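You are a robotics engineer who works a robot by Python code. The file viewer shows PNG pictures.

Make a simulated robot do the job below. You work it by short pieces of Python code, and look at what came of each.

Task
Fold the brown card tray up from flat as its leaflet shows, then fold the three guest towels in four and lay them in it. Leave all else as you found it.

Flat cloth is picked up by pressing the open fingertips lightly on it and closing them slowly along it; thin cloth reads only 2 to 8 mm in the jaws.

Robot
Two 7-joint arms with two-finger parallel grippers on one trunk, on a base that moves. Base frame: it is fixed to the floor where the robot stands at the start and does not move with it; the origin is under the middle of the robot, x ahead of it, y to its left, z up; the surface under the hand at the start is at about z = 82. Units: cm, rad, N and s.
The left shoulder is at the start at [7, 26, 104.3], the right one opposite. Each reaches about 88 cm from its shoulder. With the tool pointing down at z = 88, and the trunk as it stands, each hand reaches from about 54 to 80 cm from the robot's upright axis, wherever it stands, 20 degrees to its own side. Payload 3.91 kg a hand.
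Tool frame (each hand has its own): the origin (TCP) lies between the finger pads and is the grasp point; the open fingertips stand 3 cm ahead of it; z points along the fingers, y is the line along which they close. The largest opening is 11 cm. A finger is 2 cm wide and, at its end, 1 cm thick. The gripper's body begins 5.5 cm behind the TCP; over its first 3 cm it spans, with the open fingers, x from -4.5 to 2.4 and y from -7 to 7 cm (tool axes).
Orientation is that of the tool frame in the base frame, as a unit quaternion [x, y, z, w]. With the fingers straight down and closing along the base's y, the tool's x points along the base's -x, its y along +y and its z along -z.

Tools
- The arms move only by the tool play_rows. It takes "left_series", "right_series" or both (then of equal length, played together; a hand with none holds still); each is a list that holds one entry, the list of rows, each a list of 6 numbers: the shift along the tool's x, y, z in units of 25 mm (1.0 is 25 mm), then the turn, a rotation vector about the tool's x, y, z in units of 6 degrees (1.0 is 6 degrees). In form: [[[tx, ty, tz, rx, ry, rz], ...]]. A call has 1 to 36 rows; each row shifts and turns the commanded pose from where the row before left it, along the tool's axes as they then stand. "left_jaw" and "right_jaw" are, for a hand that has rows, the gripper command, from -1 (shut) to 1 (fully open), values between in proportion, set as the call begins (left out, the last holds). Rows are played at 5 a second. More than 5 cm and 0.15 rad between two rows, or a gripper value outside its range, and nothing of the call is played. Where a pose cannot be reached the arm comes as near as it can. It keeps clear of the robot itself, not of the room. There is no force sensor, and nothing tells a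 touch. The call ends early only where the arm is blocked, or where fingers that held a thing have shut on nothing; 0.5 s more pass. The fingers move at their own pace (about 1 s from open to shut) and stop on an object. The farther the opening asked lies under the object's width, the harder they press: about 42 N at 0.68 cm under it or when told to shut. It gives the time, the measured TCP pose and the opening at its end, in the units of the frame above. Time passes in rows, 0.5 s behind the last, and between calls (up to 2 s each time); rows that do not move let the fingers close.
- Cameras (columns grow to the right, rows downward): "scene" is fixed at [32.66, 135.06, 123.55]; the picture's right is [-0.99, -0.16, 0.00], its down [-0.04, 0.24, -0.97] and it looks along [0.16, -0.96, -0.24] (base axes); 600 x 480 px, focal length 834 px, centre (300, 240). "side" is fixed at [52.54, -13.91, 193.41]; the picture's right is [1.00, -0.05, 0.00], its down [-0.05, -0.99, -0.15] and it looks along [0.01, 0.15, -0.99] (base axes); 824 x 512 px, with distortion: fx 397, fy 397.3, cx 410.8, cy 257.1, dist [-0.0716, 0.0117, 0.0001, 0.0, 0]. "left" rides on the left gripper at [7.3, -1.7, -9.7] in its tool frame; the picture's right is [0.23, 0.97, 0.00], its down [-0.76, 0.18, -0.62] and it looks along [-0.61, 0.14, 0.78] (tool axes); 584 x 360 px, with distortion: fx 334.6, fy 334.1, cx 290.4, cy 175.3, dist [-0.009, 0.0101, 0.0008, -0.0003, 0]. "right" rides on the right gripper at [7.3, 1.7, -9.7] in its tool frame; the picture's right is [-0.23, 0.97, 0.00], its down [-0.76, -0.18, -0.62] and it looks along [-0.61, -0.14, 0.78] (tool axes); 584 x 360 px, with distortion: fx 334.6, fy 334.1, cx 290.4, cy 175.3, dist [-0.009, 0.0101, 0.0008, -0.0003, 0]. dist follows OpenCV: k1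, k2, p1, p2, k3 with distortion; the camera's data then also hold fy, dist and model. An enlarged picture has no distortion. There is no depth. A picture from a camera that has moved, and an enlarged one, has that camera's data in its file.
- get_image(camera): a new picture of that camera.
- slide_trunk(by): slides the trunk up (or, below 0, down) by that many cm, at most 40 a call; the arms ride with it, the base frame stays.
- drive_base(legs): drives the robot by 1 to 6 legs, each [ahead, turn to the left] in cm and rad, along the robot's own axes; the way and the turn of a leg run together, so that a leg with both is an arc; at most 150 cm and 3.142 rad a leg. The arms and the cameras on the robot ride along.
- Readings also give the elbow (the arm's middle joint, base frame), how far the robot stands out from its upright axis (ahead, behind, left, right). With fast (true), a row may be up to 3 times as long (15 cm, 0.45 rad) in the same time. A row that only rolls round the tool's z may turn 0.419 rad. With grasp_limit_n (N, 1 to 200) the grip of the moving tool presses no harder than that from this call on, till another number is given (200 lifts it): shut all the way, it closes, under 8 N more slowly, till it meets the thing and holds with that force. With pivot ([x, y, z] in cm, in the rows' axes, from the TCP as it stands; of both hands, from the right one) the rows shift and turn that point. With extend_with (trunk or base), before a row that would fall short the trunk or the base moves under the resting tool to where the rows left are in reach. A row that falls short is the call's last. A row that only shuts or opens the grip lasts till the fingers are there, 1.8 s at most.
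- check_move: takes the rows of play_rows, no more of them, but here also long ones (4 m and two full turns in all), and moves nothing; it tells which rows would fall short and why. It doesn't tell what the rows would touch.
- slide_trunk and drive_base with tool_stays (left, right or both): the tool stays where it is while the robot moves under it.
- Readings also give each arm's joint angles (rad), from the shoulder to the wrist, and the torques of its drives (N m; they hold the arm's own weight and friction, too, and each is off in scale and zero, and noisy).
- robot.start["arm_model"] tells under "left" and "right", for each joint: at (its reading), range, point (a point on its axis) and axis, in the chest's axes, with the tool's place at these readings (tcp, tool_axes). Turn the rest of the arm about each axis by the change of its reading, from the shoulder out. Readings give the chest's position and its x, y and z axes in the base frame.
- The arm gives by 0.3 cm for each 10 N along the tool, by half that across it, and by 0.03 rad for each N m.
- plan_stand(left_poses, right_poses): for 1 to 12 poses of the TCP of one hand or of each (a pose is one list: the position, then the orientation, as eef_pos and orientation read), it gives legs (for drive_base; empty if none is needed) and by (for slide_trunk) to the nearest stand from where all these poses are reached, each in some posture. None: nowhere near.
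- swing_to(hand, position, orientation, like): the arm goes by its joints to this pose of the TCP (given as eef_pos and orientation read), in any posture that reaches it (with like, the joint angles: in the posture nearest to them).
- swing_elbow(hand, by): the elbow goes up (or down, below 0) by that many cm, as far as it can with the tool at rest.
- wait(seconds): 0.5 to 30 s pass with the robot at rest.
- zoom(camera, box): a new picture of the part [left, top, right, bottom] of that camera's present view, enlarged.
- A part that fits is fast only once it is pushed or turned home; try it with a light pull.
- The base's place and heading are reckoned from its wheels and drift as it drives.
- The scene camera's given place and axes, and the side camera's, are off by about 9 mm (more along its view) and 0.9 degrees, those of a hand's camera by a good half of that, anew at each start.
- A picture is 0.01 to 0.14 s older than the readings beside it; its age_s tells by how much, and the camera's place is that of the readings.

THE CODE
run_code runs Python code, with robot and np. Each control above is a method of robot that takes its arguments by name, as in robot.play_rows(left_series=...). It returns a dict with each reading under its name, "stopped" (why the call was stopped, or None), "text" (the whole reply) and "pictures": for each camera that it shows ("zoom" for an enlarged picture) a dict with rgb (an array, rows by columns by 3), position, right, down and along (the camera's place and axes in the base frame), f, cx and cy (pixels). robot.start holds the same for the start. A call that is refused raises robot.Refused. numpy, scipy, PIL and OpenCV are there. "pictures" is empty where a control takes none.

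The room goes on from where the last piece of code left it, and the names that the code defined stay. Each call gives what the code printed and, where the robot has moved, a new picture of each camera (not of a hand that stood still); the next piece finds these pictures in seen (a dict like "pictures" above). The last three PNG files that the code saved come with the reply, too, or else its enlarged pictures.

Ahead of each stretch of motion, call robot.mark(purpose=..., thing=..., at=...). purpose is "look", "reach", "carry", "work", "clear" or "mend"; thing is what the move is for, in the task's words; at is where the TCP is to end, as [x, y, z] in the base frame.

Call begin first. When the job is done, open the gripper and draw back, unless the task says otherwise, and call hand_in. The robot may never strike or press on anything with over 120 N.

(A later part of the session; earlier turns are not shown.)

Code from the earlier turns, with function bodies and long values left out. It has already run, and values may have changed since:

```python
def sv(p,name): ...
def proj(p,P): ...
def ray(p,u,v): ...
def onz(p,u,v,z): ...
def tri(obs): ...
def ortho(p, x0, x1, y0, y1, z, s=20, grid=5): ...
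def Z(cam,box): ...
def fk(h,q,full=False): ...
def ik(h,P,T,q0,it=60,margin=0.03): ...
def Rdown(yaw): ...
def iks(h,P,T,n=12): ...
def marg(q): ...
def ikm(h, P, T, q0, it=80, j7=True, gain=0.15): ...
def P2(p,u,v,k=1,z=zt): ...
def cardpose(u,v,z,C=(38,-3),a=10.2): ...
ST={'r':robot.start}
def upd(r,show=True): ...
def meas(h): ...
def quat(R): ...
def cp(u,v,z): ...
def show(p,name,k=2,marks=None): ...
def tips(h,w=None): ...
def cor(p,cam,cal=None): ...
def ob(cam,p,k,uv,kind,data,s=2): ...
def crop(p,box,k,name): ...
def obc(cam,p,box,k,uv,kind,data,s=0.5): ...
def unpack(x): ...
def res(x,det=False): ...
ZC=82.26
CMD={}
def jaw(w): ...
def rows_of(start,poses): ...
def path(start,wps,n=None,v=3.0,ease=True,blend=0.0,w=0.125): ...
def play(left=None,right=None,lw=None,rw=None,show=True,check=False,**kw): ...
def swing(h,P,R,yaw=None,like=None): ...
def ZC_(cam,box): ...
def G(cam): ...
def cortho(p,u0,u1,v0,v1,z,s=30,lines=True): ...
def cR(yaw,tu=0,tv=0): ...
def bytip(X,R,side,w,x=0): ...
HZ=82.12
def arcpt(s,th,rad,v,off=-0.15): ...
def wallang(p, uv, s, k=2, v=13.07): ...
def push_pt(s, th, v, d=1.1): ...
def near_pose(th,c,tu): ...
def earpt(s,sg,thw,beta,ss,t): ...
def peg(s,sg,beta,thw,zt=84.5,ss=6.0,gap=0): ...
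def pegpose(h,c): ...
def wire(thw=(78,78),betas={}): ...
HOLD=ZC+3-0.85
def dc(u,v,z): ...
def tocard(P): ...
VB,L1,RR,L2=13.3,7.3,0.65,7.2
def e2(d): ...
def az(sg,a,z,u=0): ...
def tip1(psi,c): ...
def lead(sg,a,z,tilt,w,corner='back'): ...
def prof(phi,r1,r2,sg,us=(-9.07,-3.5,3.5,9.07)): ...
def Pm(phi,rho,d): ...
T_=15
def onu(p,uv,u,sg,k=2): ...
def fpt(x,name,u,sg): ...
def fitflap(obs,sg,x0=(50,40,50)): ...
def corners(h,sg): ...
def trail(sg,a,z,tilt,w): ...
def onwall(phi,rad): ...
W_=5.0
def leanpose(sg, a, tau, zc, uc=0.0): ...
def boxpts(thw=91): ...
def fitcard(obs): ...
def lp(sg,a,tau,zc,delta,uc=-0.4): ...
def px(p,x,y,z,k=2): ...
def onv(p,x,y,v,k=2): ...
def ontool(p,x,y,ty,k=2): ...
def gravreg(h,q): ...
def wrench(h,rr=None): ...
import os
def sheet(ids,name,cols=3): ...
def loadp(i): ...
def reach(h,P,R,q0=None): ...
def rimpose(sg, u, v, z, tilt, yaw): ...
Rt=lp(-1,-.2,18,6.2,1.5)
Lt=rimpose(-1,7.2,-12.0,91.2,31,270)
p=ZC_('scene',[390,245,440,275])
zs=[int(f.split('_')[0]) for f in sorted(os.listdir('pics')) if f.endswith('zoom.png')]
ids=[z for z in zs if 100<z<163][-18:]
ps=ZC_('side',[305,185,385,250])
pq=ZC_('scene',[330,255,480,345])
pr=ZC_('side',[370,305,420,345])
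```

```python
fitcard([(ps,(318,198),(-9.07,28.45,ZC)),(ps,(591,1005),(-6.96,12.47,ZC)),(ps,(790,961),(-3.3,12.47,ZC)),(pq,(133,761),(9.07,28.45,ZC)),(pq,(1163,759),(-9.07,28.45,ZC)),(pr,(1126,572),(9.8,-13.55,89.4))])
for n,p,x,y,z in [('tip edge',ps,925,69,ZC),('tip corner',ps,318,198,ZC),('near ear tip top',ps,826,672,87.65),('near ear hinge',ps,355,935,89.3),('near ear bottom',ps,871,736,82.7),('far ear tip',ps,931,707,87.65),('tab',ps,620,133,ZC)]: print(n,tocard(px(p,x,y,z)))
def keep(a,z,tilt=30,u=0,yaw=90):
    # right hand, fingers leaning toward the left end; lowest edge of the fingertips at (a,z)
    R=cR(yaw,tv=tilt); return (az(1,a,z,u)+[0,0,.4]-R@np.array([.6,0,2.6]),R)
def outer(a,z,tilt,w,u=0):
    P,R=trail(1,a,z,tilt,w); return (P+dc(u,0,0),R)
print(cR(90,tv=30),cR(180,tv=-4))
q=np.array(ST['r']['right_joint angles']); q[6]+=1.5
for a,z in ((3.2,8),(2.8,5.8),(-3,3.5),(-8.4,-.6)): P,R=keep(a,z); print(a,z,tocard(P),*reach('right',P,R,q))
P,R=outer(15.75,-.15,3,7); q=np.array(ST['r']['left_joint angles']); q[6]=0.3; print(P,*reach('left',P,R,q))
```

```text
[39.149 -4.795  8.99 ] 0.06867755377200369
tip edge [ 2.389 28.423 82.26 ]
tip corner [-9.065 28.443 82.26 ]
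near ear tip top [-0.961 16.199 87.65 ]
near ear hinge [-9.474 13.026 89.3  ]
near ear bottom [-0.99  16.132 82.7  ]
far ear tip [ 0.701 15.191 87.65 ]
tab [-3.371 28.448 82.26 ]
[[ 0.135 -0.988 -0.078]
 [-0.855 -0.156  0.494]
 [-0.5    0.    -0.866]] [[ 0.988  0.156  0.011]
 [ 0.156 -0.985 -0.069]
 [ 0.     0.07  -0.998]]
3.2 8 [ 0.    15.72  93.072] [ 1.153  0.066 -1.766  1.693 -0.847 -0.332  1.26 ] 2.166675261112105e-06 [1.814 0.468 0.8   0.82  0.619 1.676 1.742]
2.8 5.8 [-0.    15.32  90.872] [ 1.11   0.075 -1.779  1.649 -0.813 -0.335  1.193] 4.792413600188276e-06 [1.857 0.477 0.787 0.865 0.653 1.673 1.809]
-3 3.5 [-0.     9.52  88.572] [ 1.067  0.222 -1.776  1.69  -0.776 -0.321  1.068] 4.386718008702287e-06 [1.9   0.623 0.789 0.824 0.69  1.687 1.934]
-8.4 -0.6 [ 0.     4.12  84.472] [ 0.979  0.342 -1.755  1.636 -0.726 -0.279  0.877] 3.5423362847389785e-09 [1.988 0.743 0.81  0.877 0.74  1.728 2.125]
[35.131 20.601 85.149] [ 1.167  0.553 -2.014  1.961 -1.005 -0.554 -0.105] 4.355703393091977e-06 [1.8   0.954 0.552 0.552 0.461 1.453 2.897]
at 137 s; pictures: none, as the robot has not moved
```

```python
land=outer(15.75,-.15-.55,1.0,7)
Lw=[(cp(6.8,-5,96),cR(262,tv=-24)),(cp(1.5,20,95.5),cR(195,tv=-3)),outer(15.75,4,1,7),outer(15.75,.9,1,7)]
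Ls=path(CMD['left'],Lw,v=3.3,blend=2.5)
Ls+=path(Ls[-1],[land],n=3,ease=False)
Rw=[(cp(-.4,-13,94.6),cR(180,tu=10)),(cp(0,-1,96.5),cR(130,tv=14)),(cp(0,12,95),cR(92,tv=28)),keep(3.3,8.2)]
Rs=path(CMD['right'],Rw,n=len(Ls),blend=1.5)
print(len(Ls)); 
for (a,_),(b,_) in zip(Ls,Rs): print(tocard(a).round(1),tocard(b).round(1))
t=play(left=Ls,right=Rs,check=True)
if 'every row is in reach' in t:
    robot.mark(purpose='reach',thing='left end flap and left ears of the card tray',at=list(map(float,land[0])))
    r=play(left=Ls,right=Rs,lw=7,rw=11)
    p=G('left'); show(p,'a.png',k=2,marks=[az(1,15.15,.14,u) for u in (-3.35,0,3.35)])
    p=ZC_('scene',[320,215,490,350]); show(p,'b.png',k=2)
    p=G('right'); show(p,'c.png',k=2)
```

```text
23
[  7.1 -10.5  94.2] [ -0.5 -12.9  88.6]
[ 7.  -9.4 94.6] [ -0.5 -13.   89.5]
[ 6.9 -7.5 95.2] [ -0.4 -13.   91. ]
[ 6.7 -5.1 95.8] [ -0.4 -13.   93. ]
[ 6.3 -2.5 96. ] [ -0.4 -12.4  94.6]
[ 5.8 -0.1 95.9] [ -0.3 -11.   94.9]
[ 5.2  2.3 95.9] [-0.3 -9.6 95.1]
[ 4.7  4.8 95.8] [-0.2 -8.1 95.4]
[ 4.2  7.2 95.8] [-0.2 -6.7 95.6]
[ 3.7  9.6 95.7] [-0.1 -5.2 95.8]
[ 3.2 12.1 95.7] [-0.1 -3.8 96.1]
[ 2.7 14.5 95.6] [-0.  -2.3 96.3]
[ 2.2 16.9 95.6] [-0.  -0.8 96.4]
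[ 1.6 19.3 95.3] [-0.   1.3 96.2]
[ 1.1 21.5 93.8] [-0.   3.3 96. ]
[ 0.6 23.5 91.5] [-0.   5.4 95.8]
[ 0.2 25.  89.4] [-0.   7.5 95.5]
[ 0.  25.6 87.6] [ 0.   9.6 95.3]
[-0.  25.6 86.5] [-0.  11.6 95. ]
[-0.  25.6 86.1] [-0.  13.4 94.4]
[-0.  25.6 85.5] [-0.  14.7 93.8]
[-0.  25.6 85. ] [ 0.  15.6 93.4]
[-0.  25.6 84.5] [ 0.  15.8 93.3]
every row is in reach
t 142.6 stopped None
  left [35.11 20.52 85.14] [0.997, 0.079, 0.004, 0.015] w 6.97 q [ 1.257  0.485 -2.166  1.96  -0.918 -0.529 -0.038] tau [ 7.95 -0.36  3.06  1.25  0.88  0.19 -0.08]
  right [36.77 10.84 93.06] [0.734, -0.628, -0.196, -0.167] w 11.0 q [ 1.084  0.073 -1.662  1.669 -0.939 -0.363  1.208] tau [19.5  -2.58  8.27  5.81  1.03  0.17  0.03]
  TEXT: ["left joints allow a turn about the tool's z of: [2.967, -3.142]", "right joints allow a turn about the tool's z of: [1.92, -4.712]"]
   left rows 23 meas-cmd [-0.038  0.027  0.659] [-0.69  -0.435  0.074]
   right rows 23 meas-cmd [ 0.093  0.01  -0.212] [-0.156  0.035 -0.074]
at 143 s; pictures: scene, right, left, side, a.png, b.png, c.png
```

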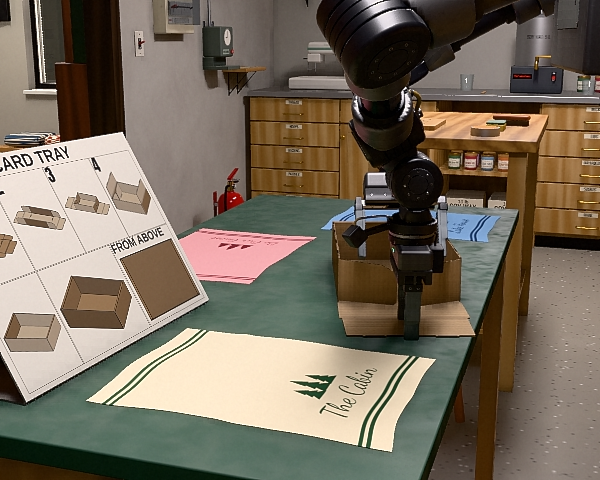

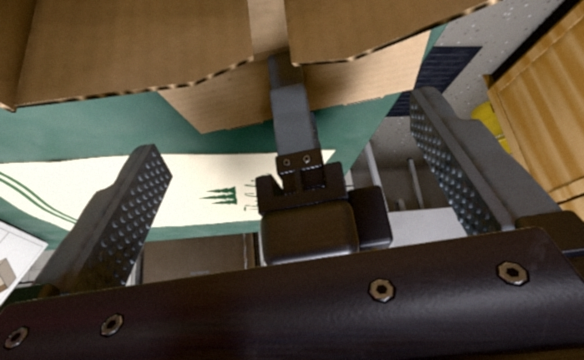

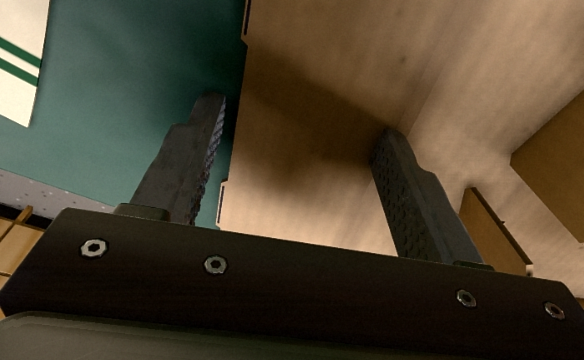

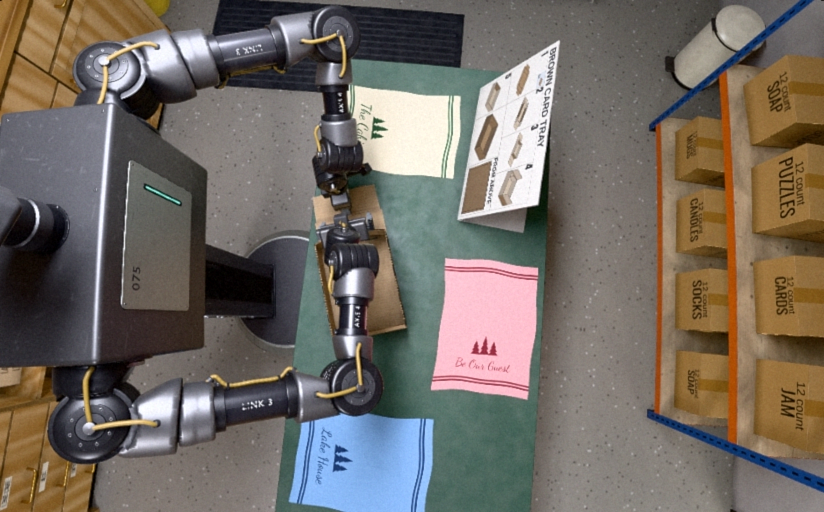

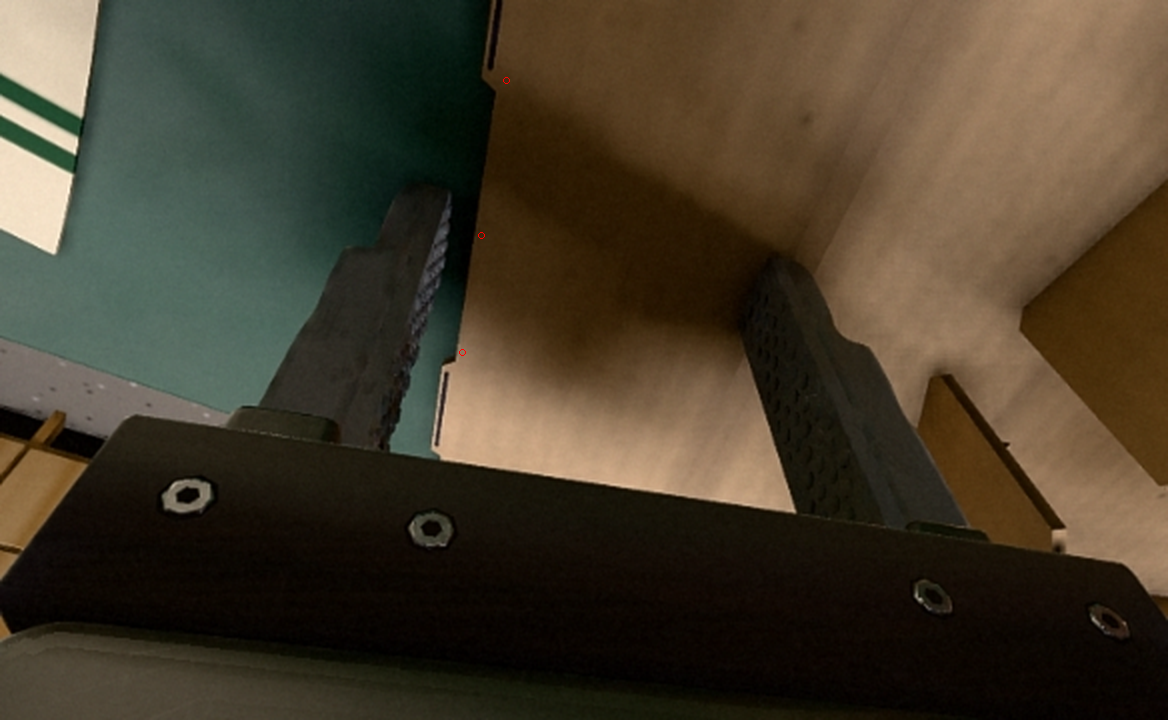

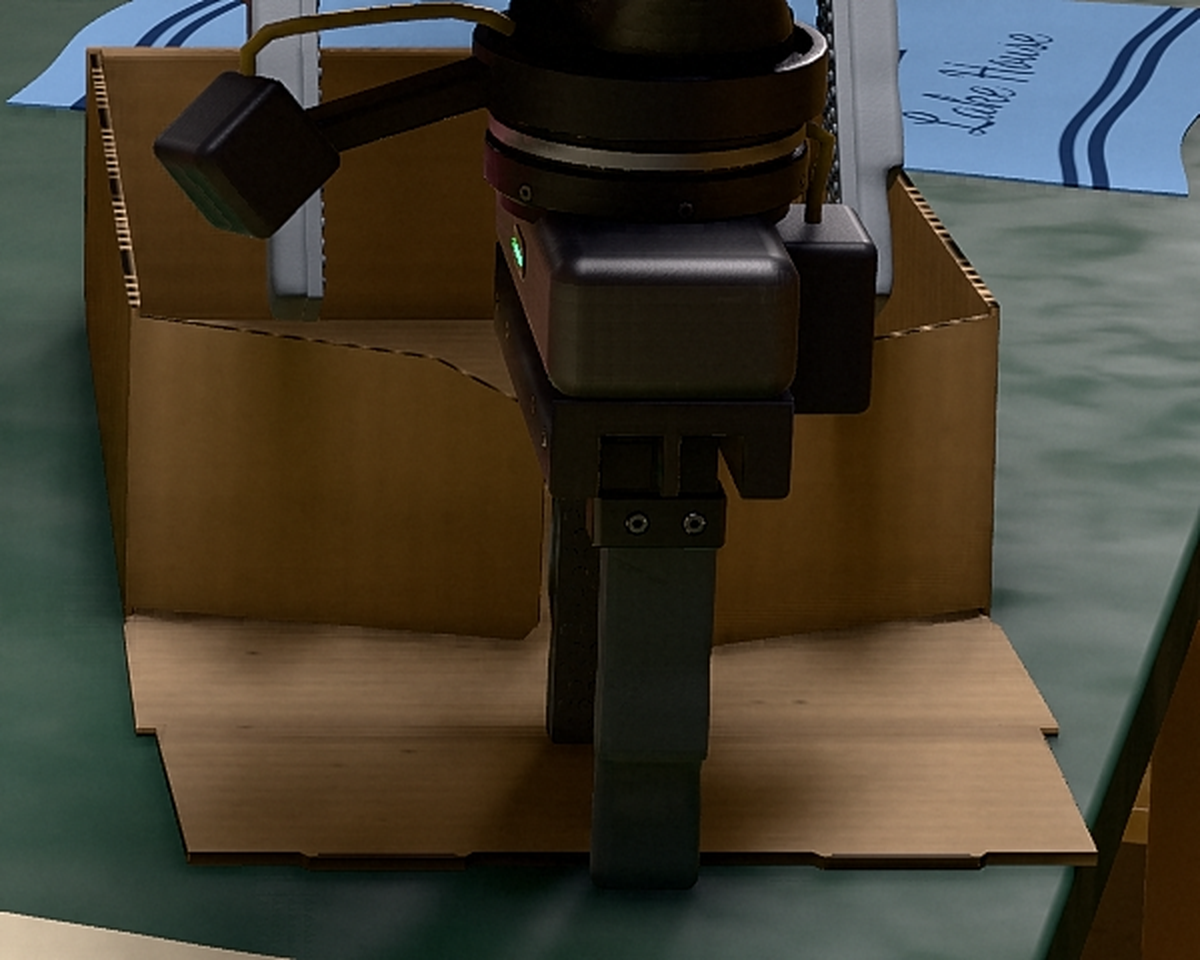

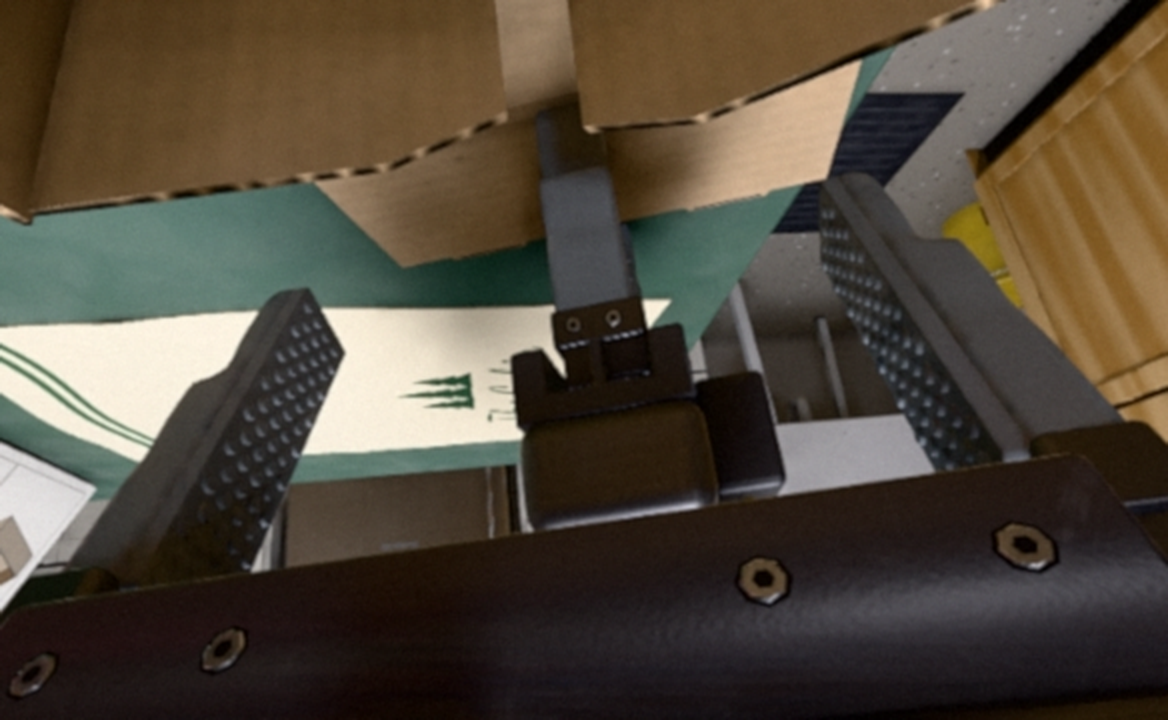

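```python
Rs=path(CMD['right'],[keep(3.1,5.8),keep(1.5,5.0),keep(-3,3.7),keep(-7,1.8),keep(-8.3,.7)],v=1.7,blend=.8)
Rs+=path(Rs[-1],[keep(-8.3,-.7)],n=2,ease=False); print(len(Rs))
robot.mark(purpose='work',thing='left ears of the card tray',at=list(map(float,Rs[-1][0])))
r=play(right=Rs)
p=ZC_('scene',[320,215,490,350]); show(p,'a.png',k=2)
p=ZC_('side',[300,180,420,345]); show(p,'b.png',k=2,marks=[cp(-9.07,28.45,ZC),cp(-6.96,12.47,ZC),cp(9.8,-13.55,89.4)])
p=G('left'); show(p,'c.png',k=2,marks=[az(1,15.15,.14,u) for u in (-3.35,0,3.35)])
```

```text
15
t 146.1 stopped stopped in row 15 (right hand): the arm was blocked; the commanded pose is now the measured one
  left [35.4  20.46 85.17] [0.997, 0.079, 0.004, 0.018] w 7.04 q [ 1.262  0.49  -2.164  1.965 -0.918 -0.527 -0.038] tau [13.03  1.67  4.86  2.17 -0.44 -0.35  0.  ]
  right [39.02 -0.52 87.09] [0.731, -0.628, -0.207, -0.169] w 11.0 q [ 1.005  0.356 -1.7    1.688 -0.792 -0.265  0.929] tau [16.56  0.5   6.45  6.22  0.87  0.3   0.07]
  TEXT: ["right joints allow a turn about the tool's z of: [2.269, -4.189]", 'stopped in row 15 (right hand): the arm was blocked; the commanded pose is now the measured one']
   right rows 15 meas-cmd [0.531 0.108 2.718] [ 0.861  0.884 -0.122]
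STOPPED stopped in row 15 (right hand): the arm was blocked; the commanded pose is now the measured one
at 146 s; pictures: scene, right, left, side, a.png, b.png, c.png
```

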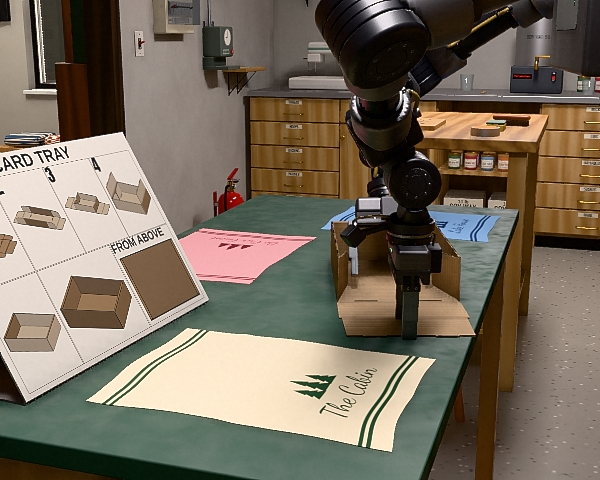

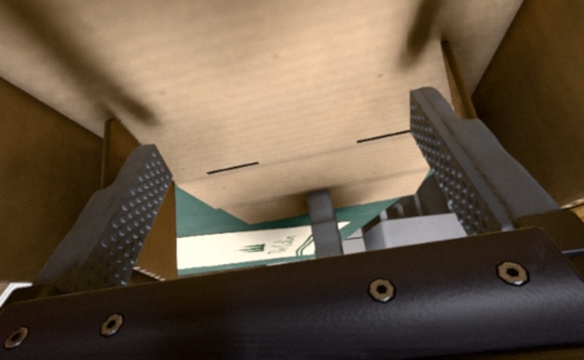

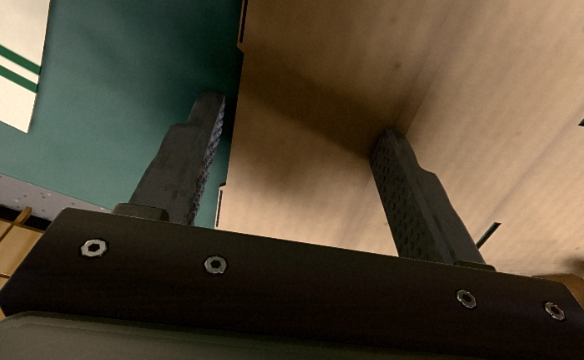

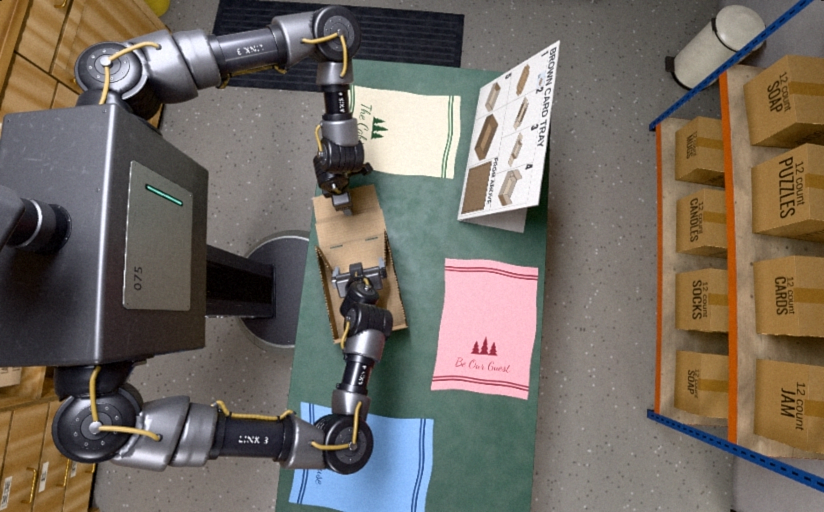

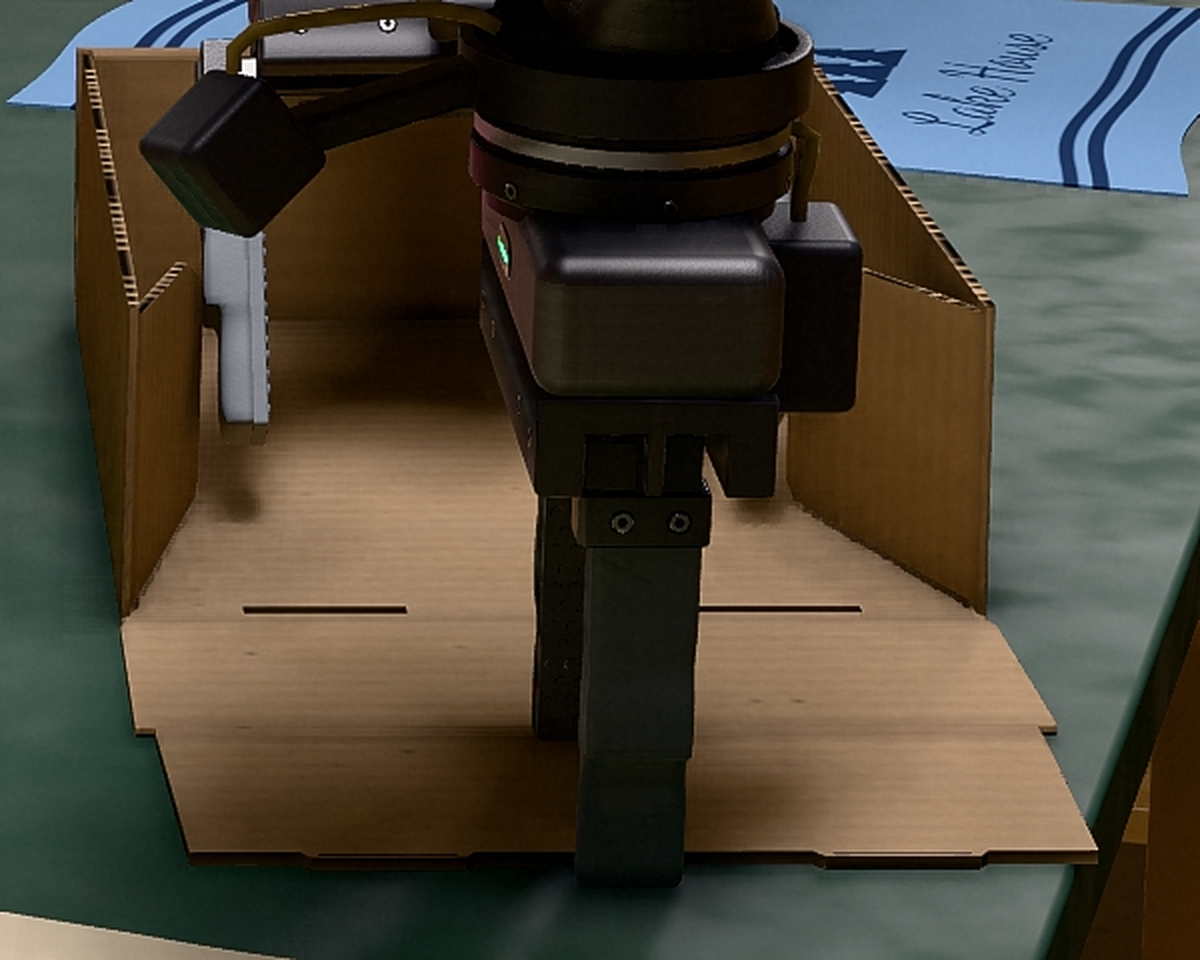

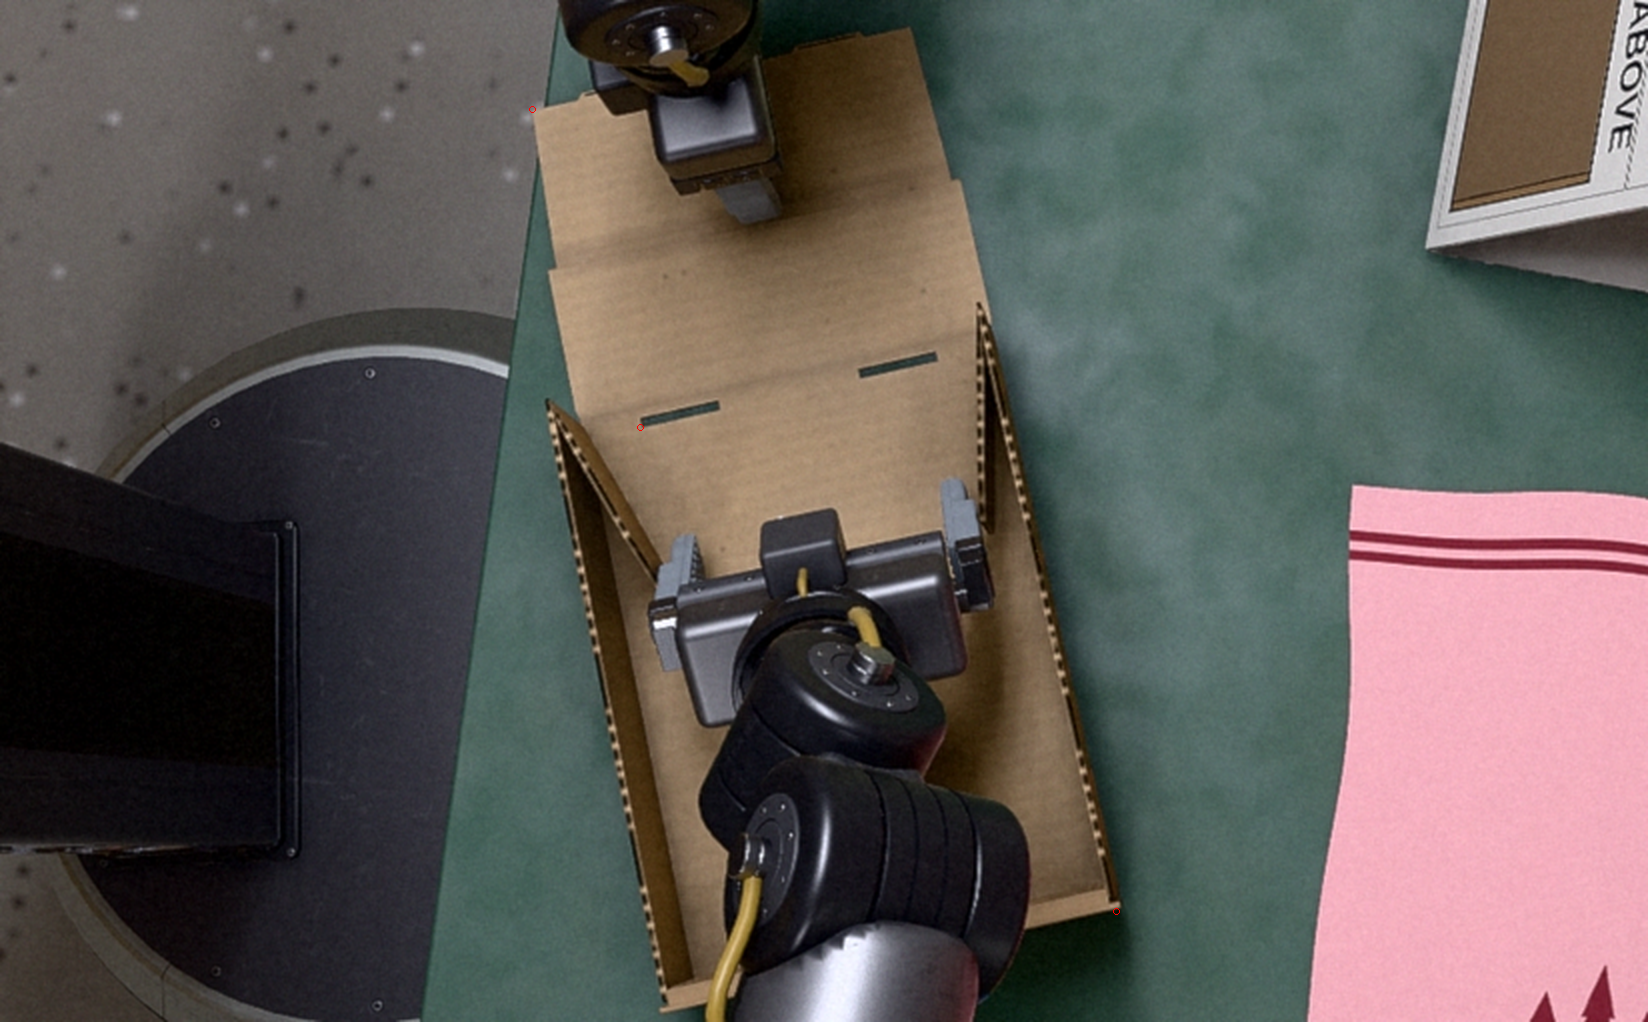

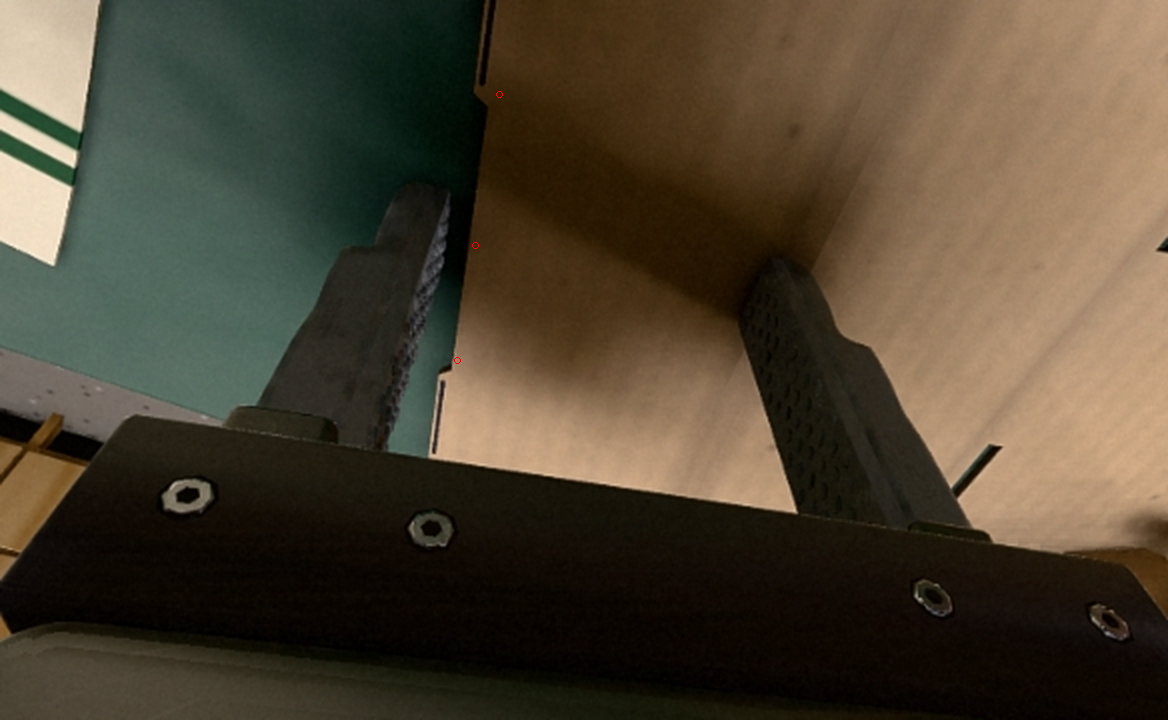

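```python
CMD['left']=meas('left'); CMD['right']=meas('right')
pa=ZC_('scene',[335,245,375,295]); show(pa,'a.png',k=2)
pb=ZC_('side',[320,240,405,295]); 
P,R=meas('right')
mk=[P+R@[x,y,z] for y in (-6.9,6.9) for x in (-1,1) for z in (0.1,3)]
show(pb,'b.png',k=2,marks=mk)
for X in mk: c=tocard(X); print(c[0],c[1]-VB,c[2]-HZ)
pc=Z('right',[400,10,520,150]); show(pc,'c.png',k=2)
```

```text
7.447613309763892 -8.162236081512797 5.310005199194123
7.418537758817523 -6.669076855430971 2.8241190115532078
7.430844118145314 -9.87675282535541 4.280368792837109
7.401768567198945 -8.383593599273583 1.794482605196194
-6.351207960045787 -8.134281430950917 5.488190780429036
-6.38028351099216 -6.641122204869091 3.0023045927881213
-6.367977151664365 -9.84879817479353 4.458554374072023
-6.397052702610734 -8.355638948711704 1.9726681864311075
at 146 s; pictures: a.png, b.png, c.png
```

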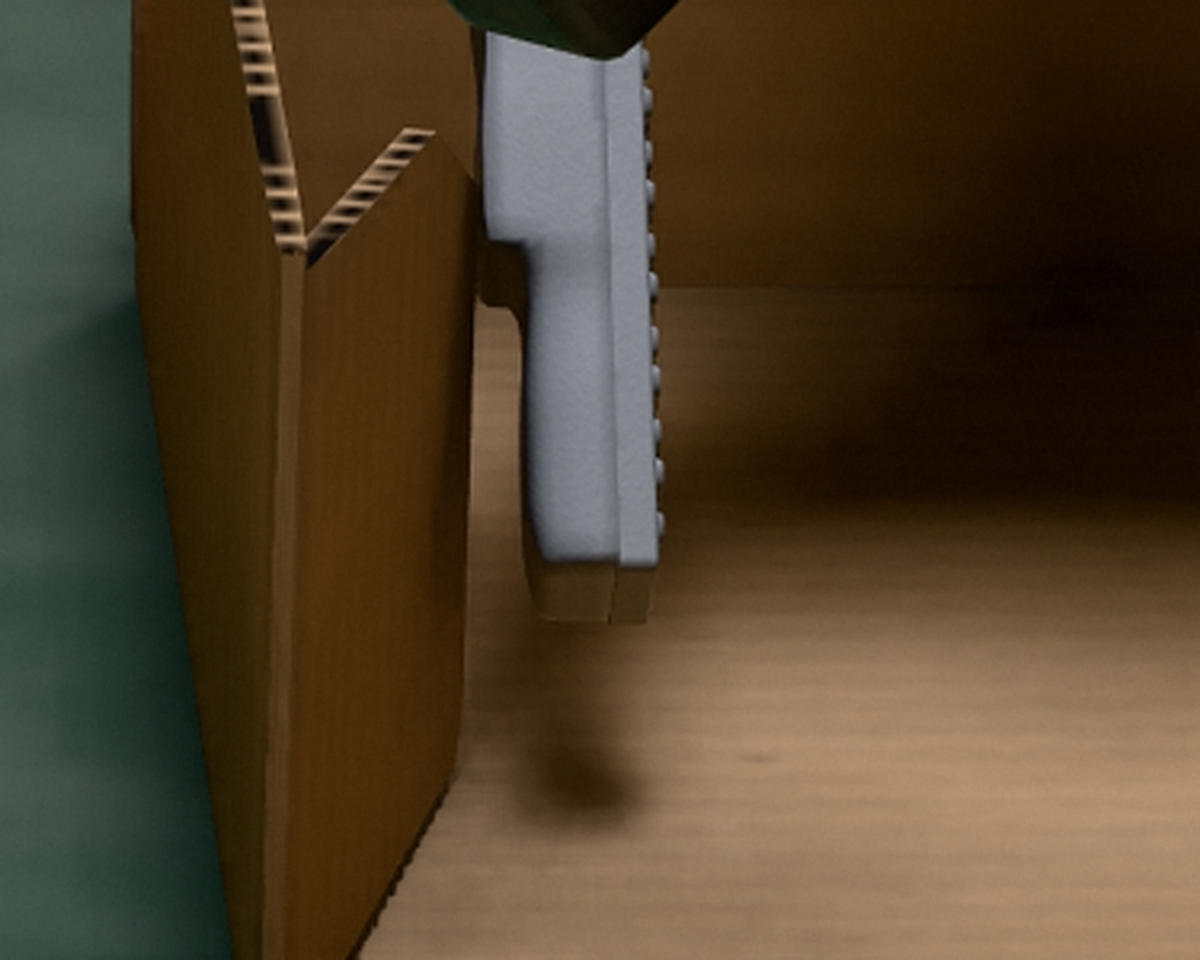

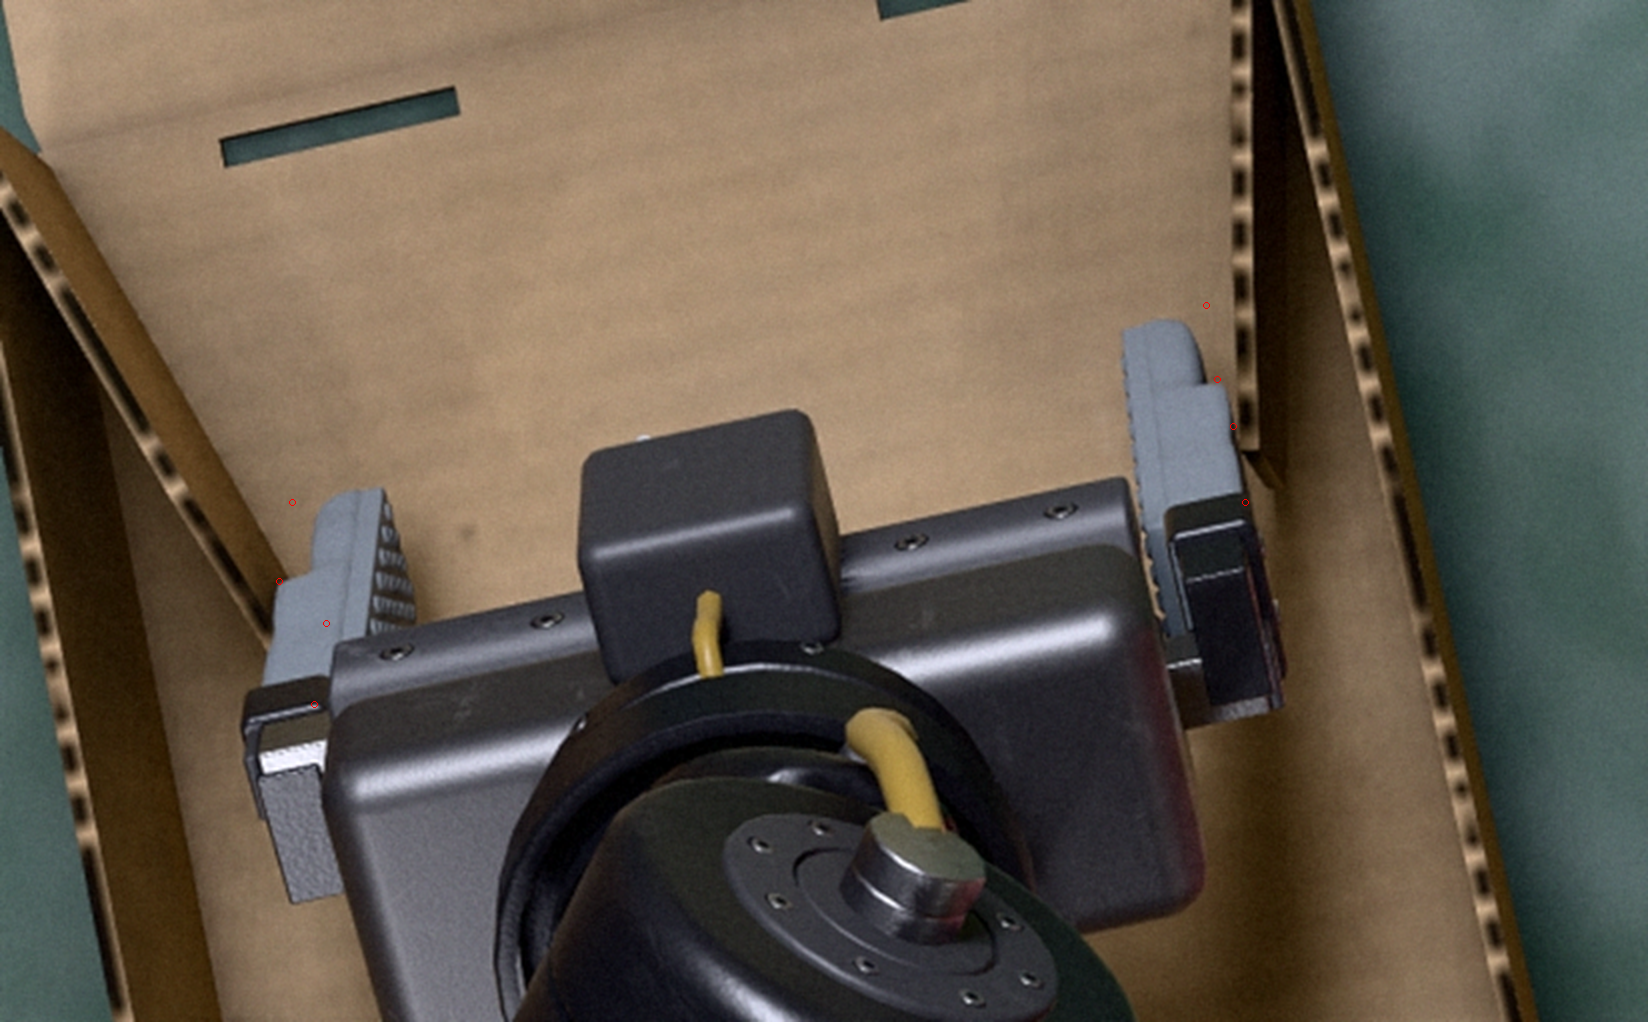

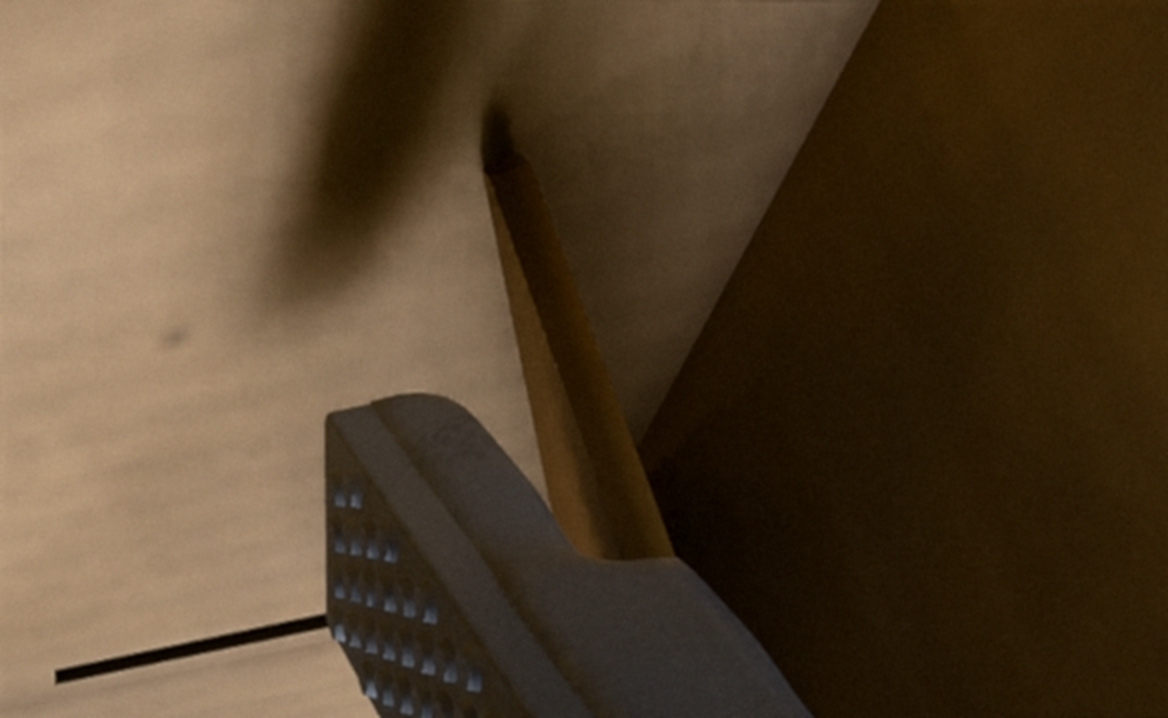

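```python
Rs=path(CMD['right'],[keep(-9.3,2.35,u=.3)],n=2,ease=False)
Rs+=path(Rs[-1],[keep(-9.25,.6,u=.15)],n=3,ease=False)
Rs+=path(Rs[-1],[keep(-9.25,-.6,u=.15)],n=2,ease=False)
Ls=[(CMD['left'][0]-[0,0,.4],CMD['left'][1])]
robot.mark(purpose='mend',thing='floor of the card tray: hold it, with the left ears behind the fingers',at=list(map(float,Rs[-1][0])))
r=play(left=Ls,right=Rs)
ps=ZC_('side',[300,180,420,345]); show(ps,'b.png',k=2,marks=[cp(-9.07,28.45,ZC),cp(9.07,28.45,ZC),cp(-6.96,12.47,ZC),cp(6.96,12.47,ZC),cp(9.8,-13.55,89.4)])
p=G('right'); show(p,'a.png',k=2)
pl=ZC_('left',[170,20,330,200]); show(pl,'c.png',k=2,marks=[az(1,15.15,.14,u) for u in (-3.35,0,3.35)])
corners('left',1)
```

```text
t 148.0 stopped None
  left [35.4  20.48 85.16] [0.997, 0.079, 0.007, 0.017] w 7.04 q [ 1.257  0.49  -2.162  1.953 -0.913 -0.527 -0.051] tau [ 9.24  0.45  2.42  2.53 -0.05  0.29  0.06]
  right [38.69 -1.58 85.35] [0.735, -0.625, -0.2, -0.17] w 10.97 q [ 0.974  0.368 -1.712  1.651 -0.763 -0.269  0.862] tau [ 9.47  1.89  1.12  2.63 -0.49 -1.11  0.1 ]
  TEXT: ["left joints allow a turn about the tool's z of: [2.967, -3.142]", "right joints allow a turn about the tool's z of: [2.443, -4.189]"]
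   left rows 7 meas-cmd [0.   0.02 0.39] [ 0.141 -0.333  0.007]
   right rows 7 meas-cmd [-0.096 -0.038  0.878] [0.433 0.075 0.26 ]
lead back [7.629 0.2  ]; lead pad [8.628 0.165]; trail pad [15.664 -0.081];
at 148 s; pictures: scene, right, side, b.png, a.png, c.png
```

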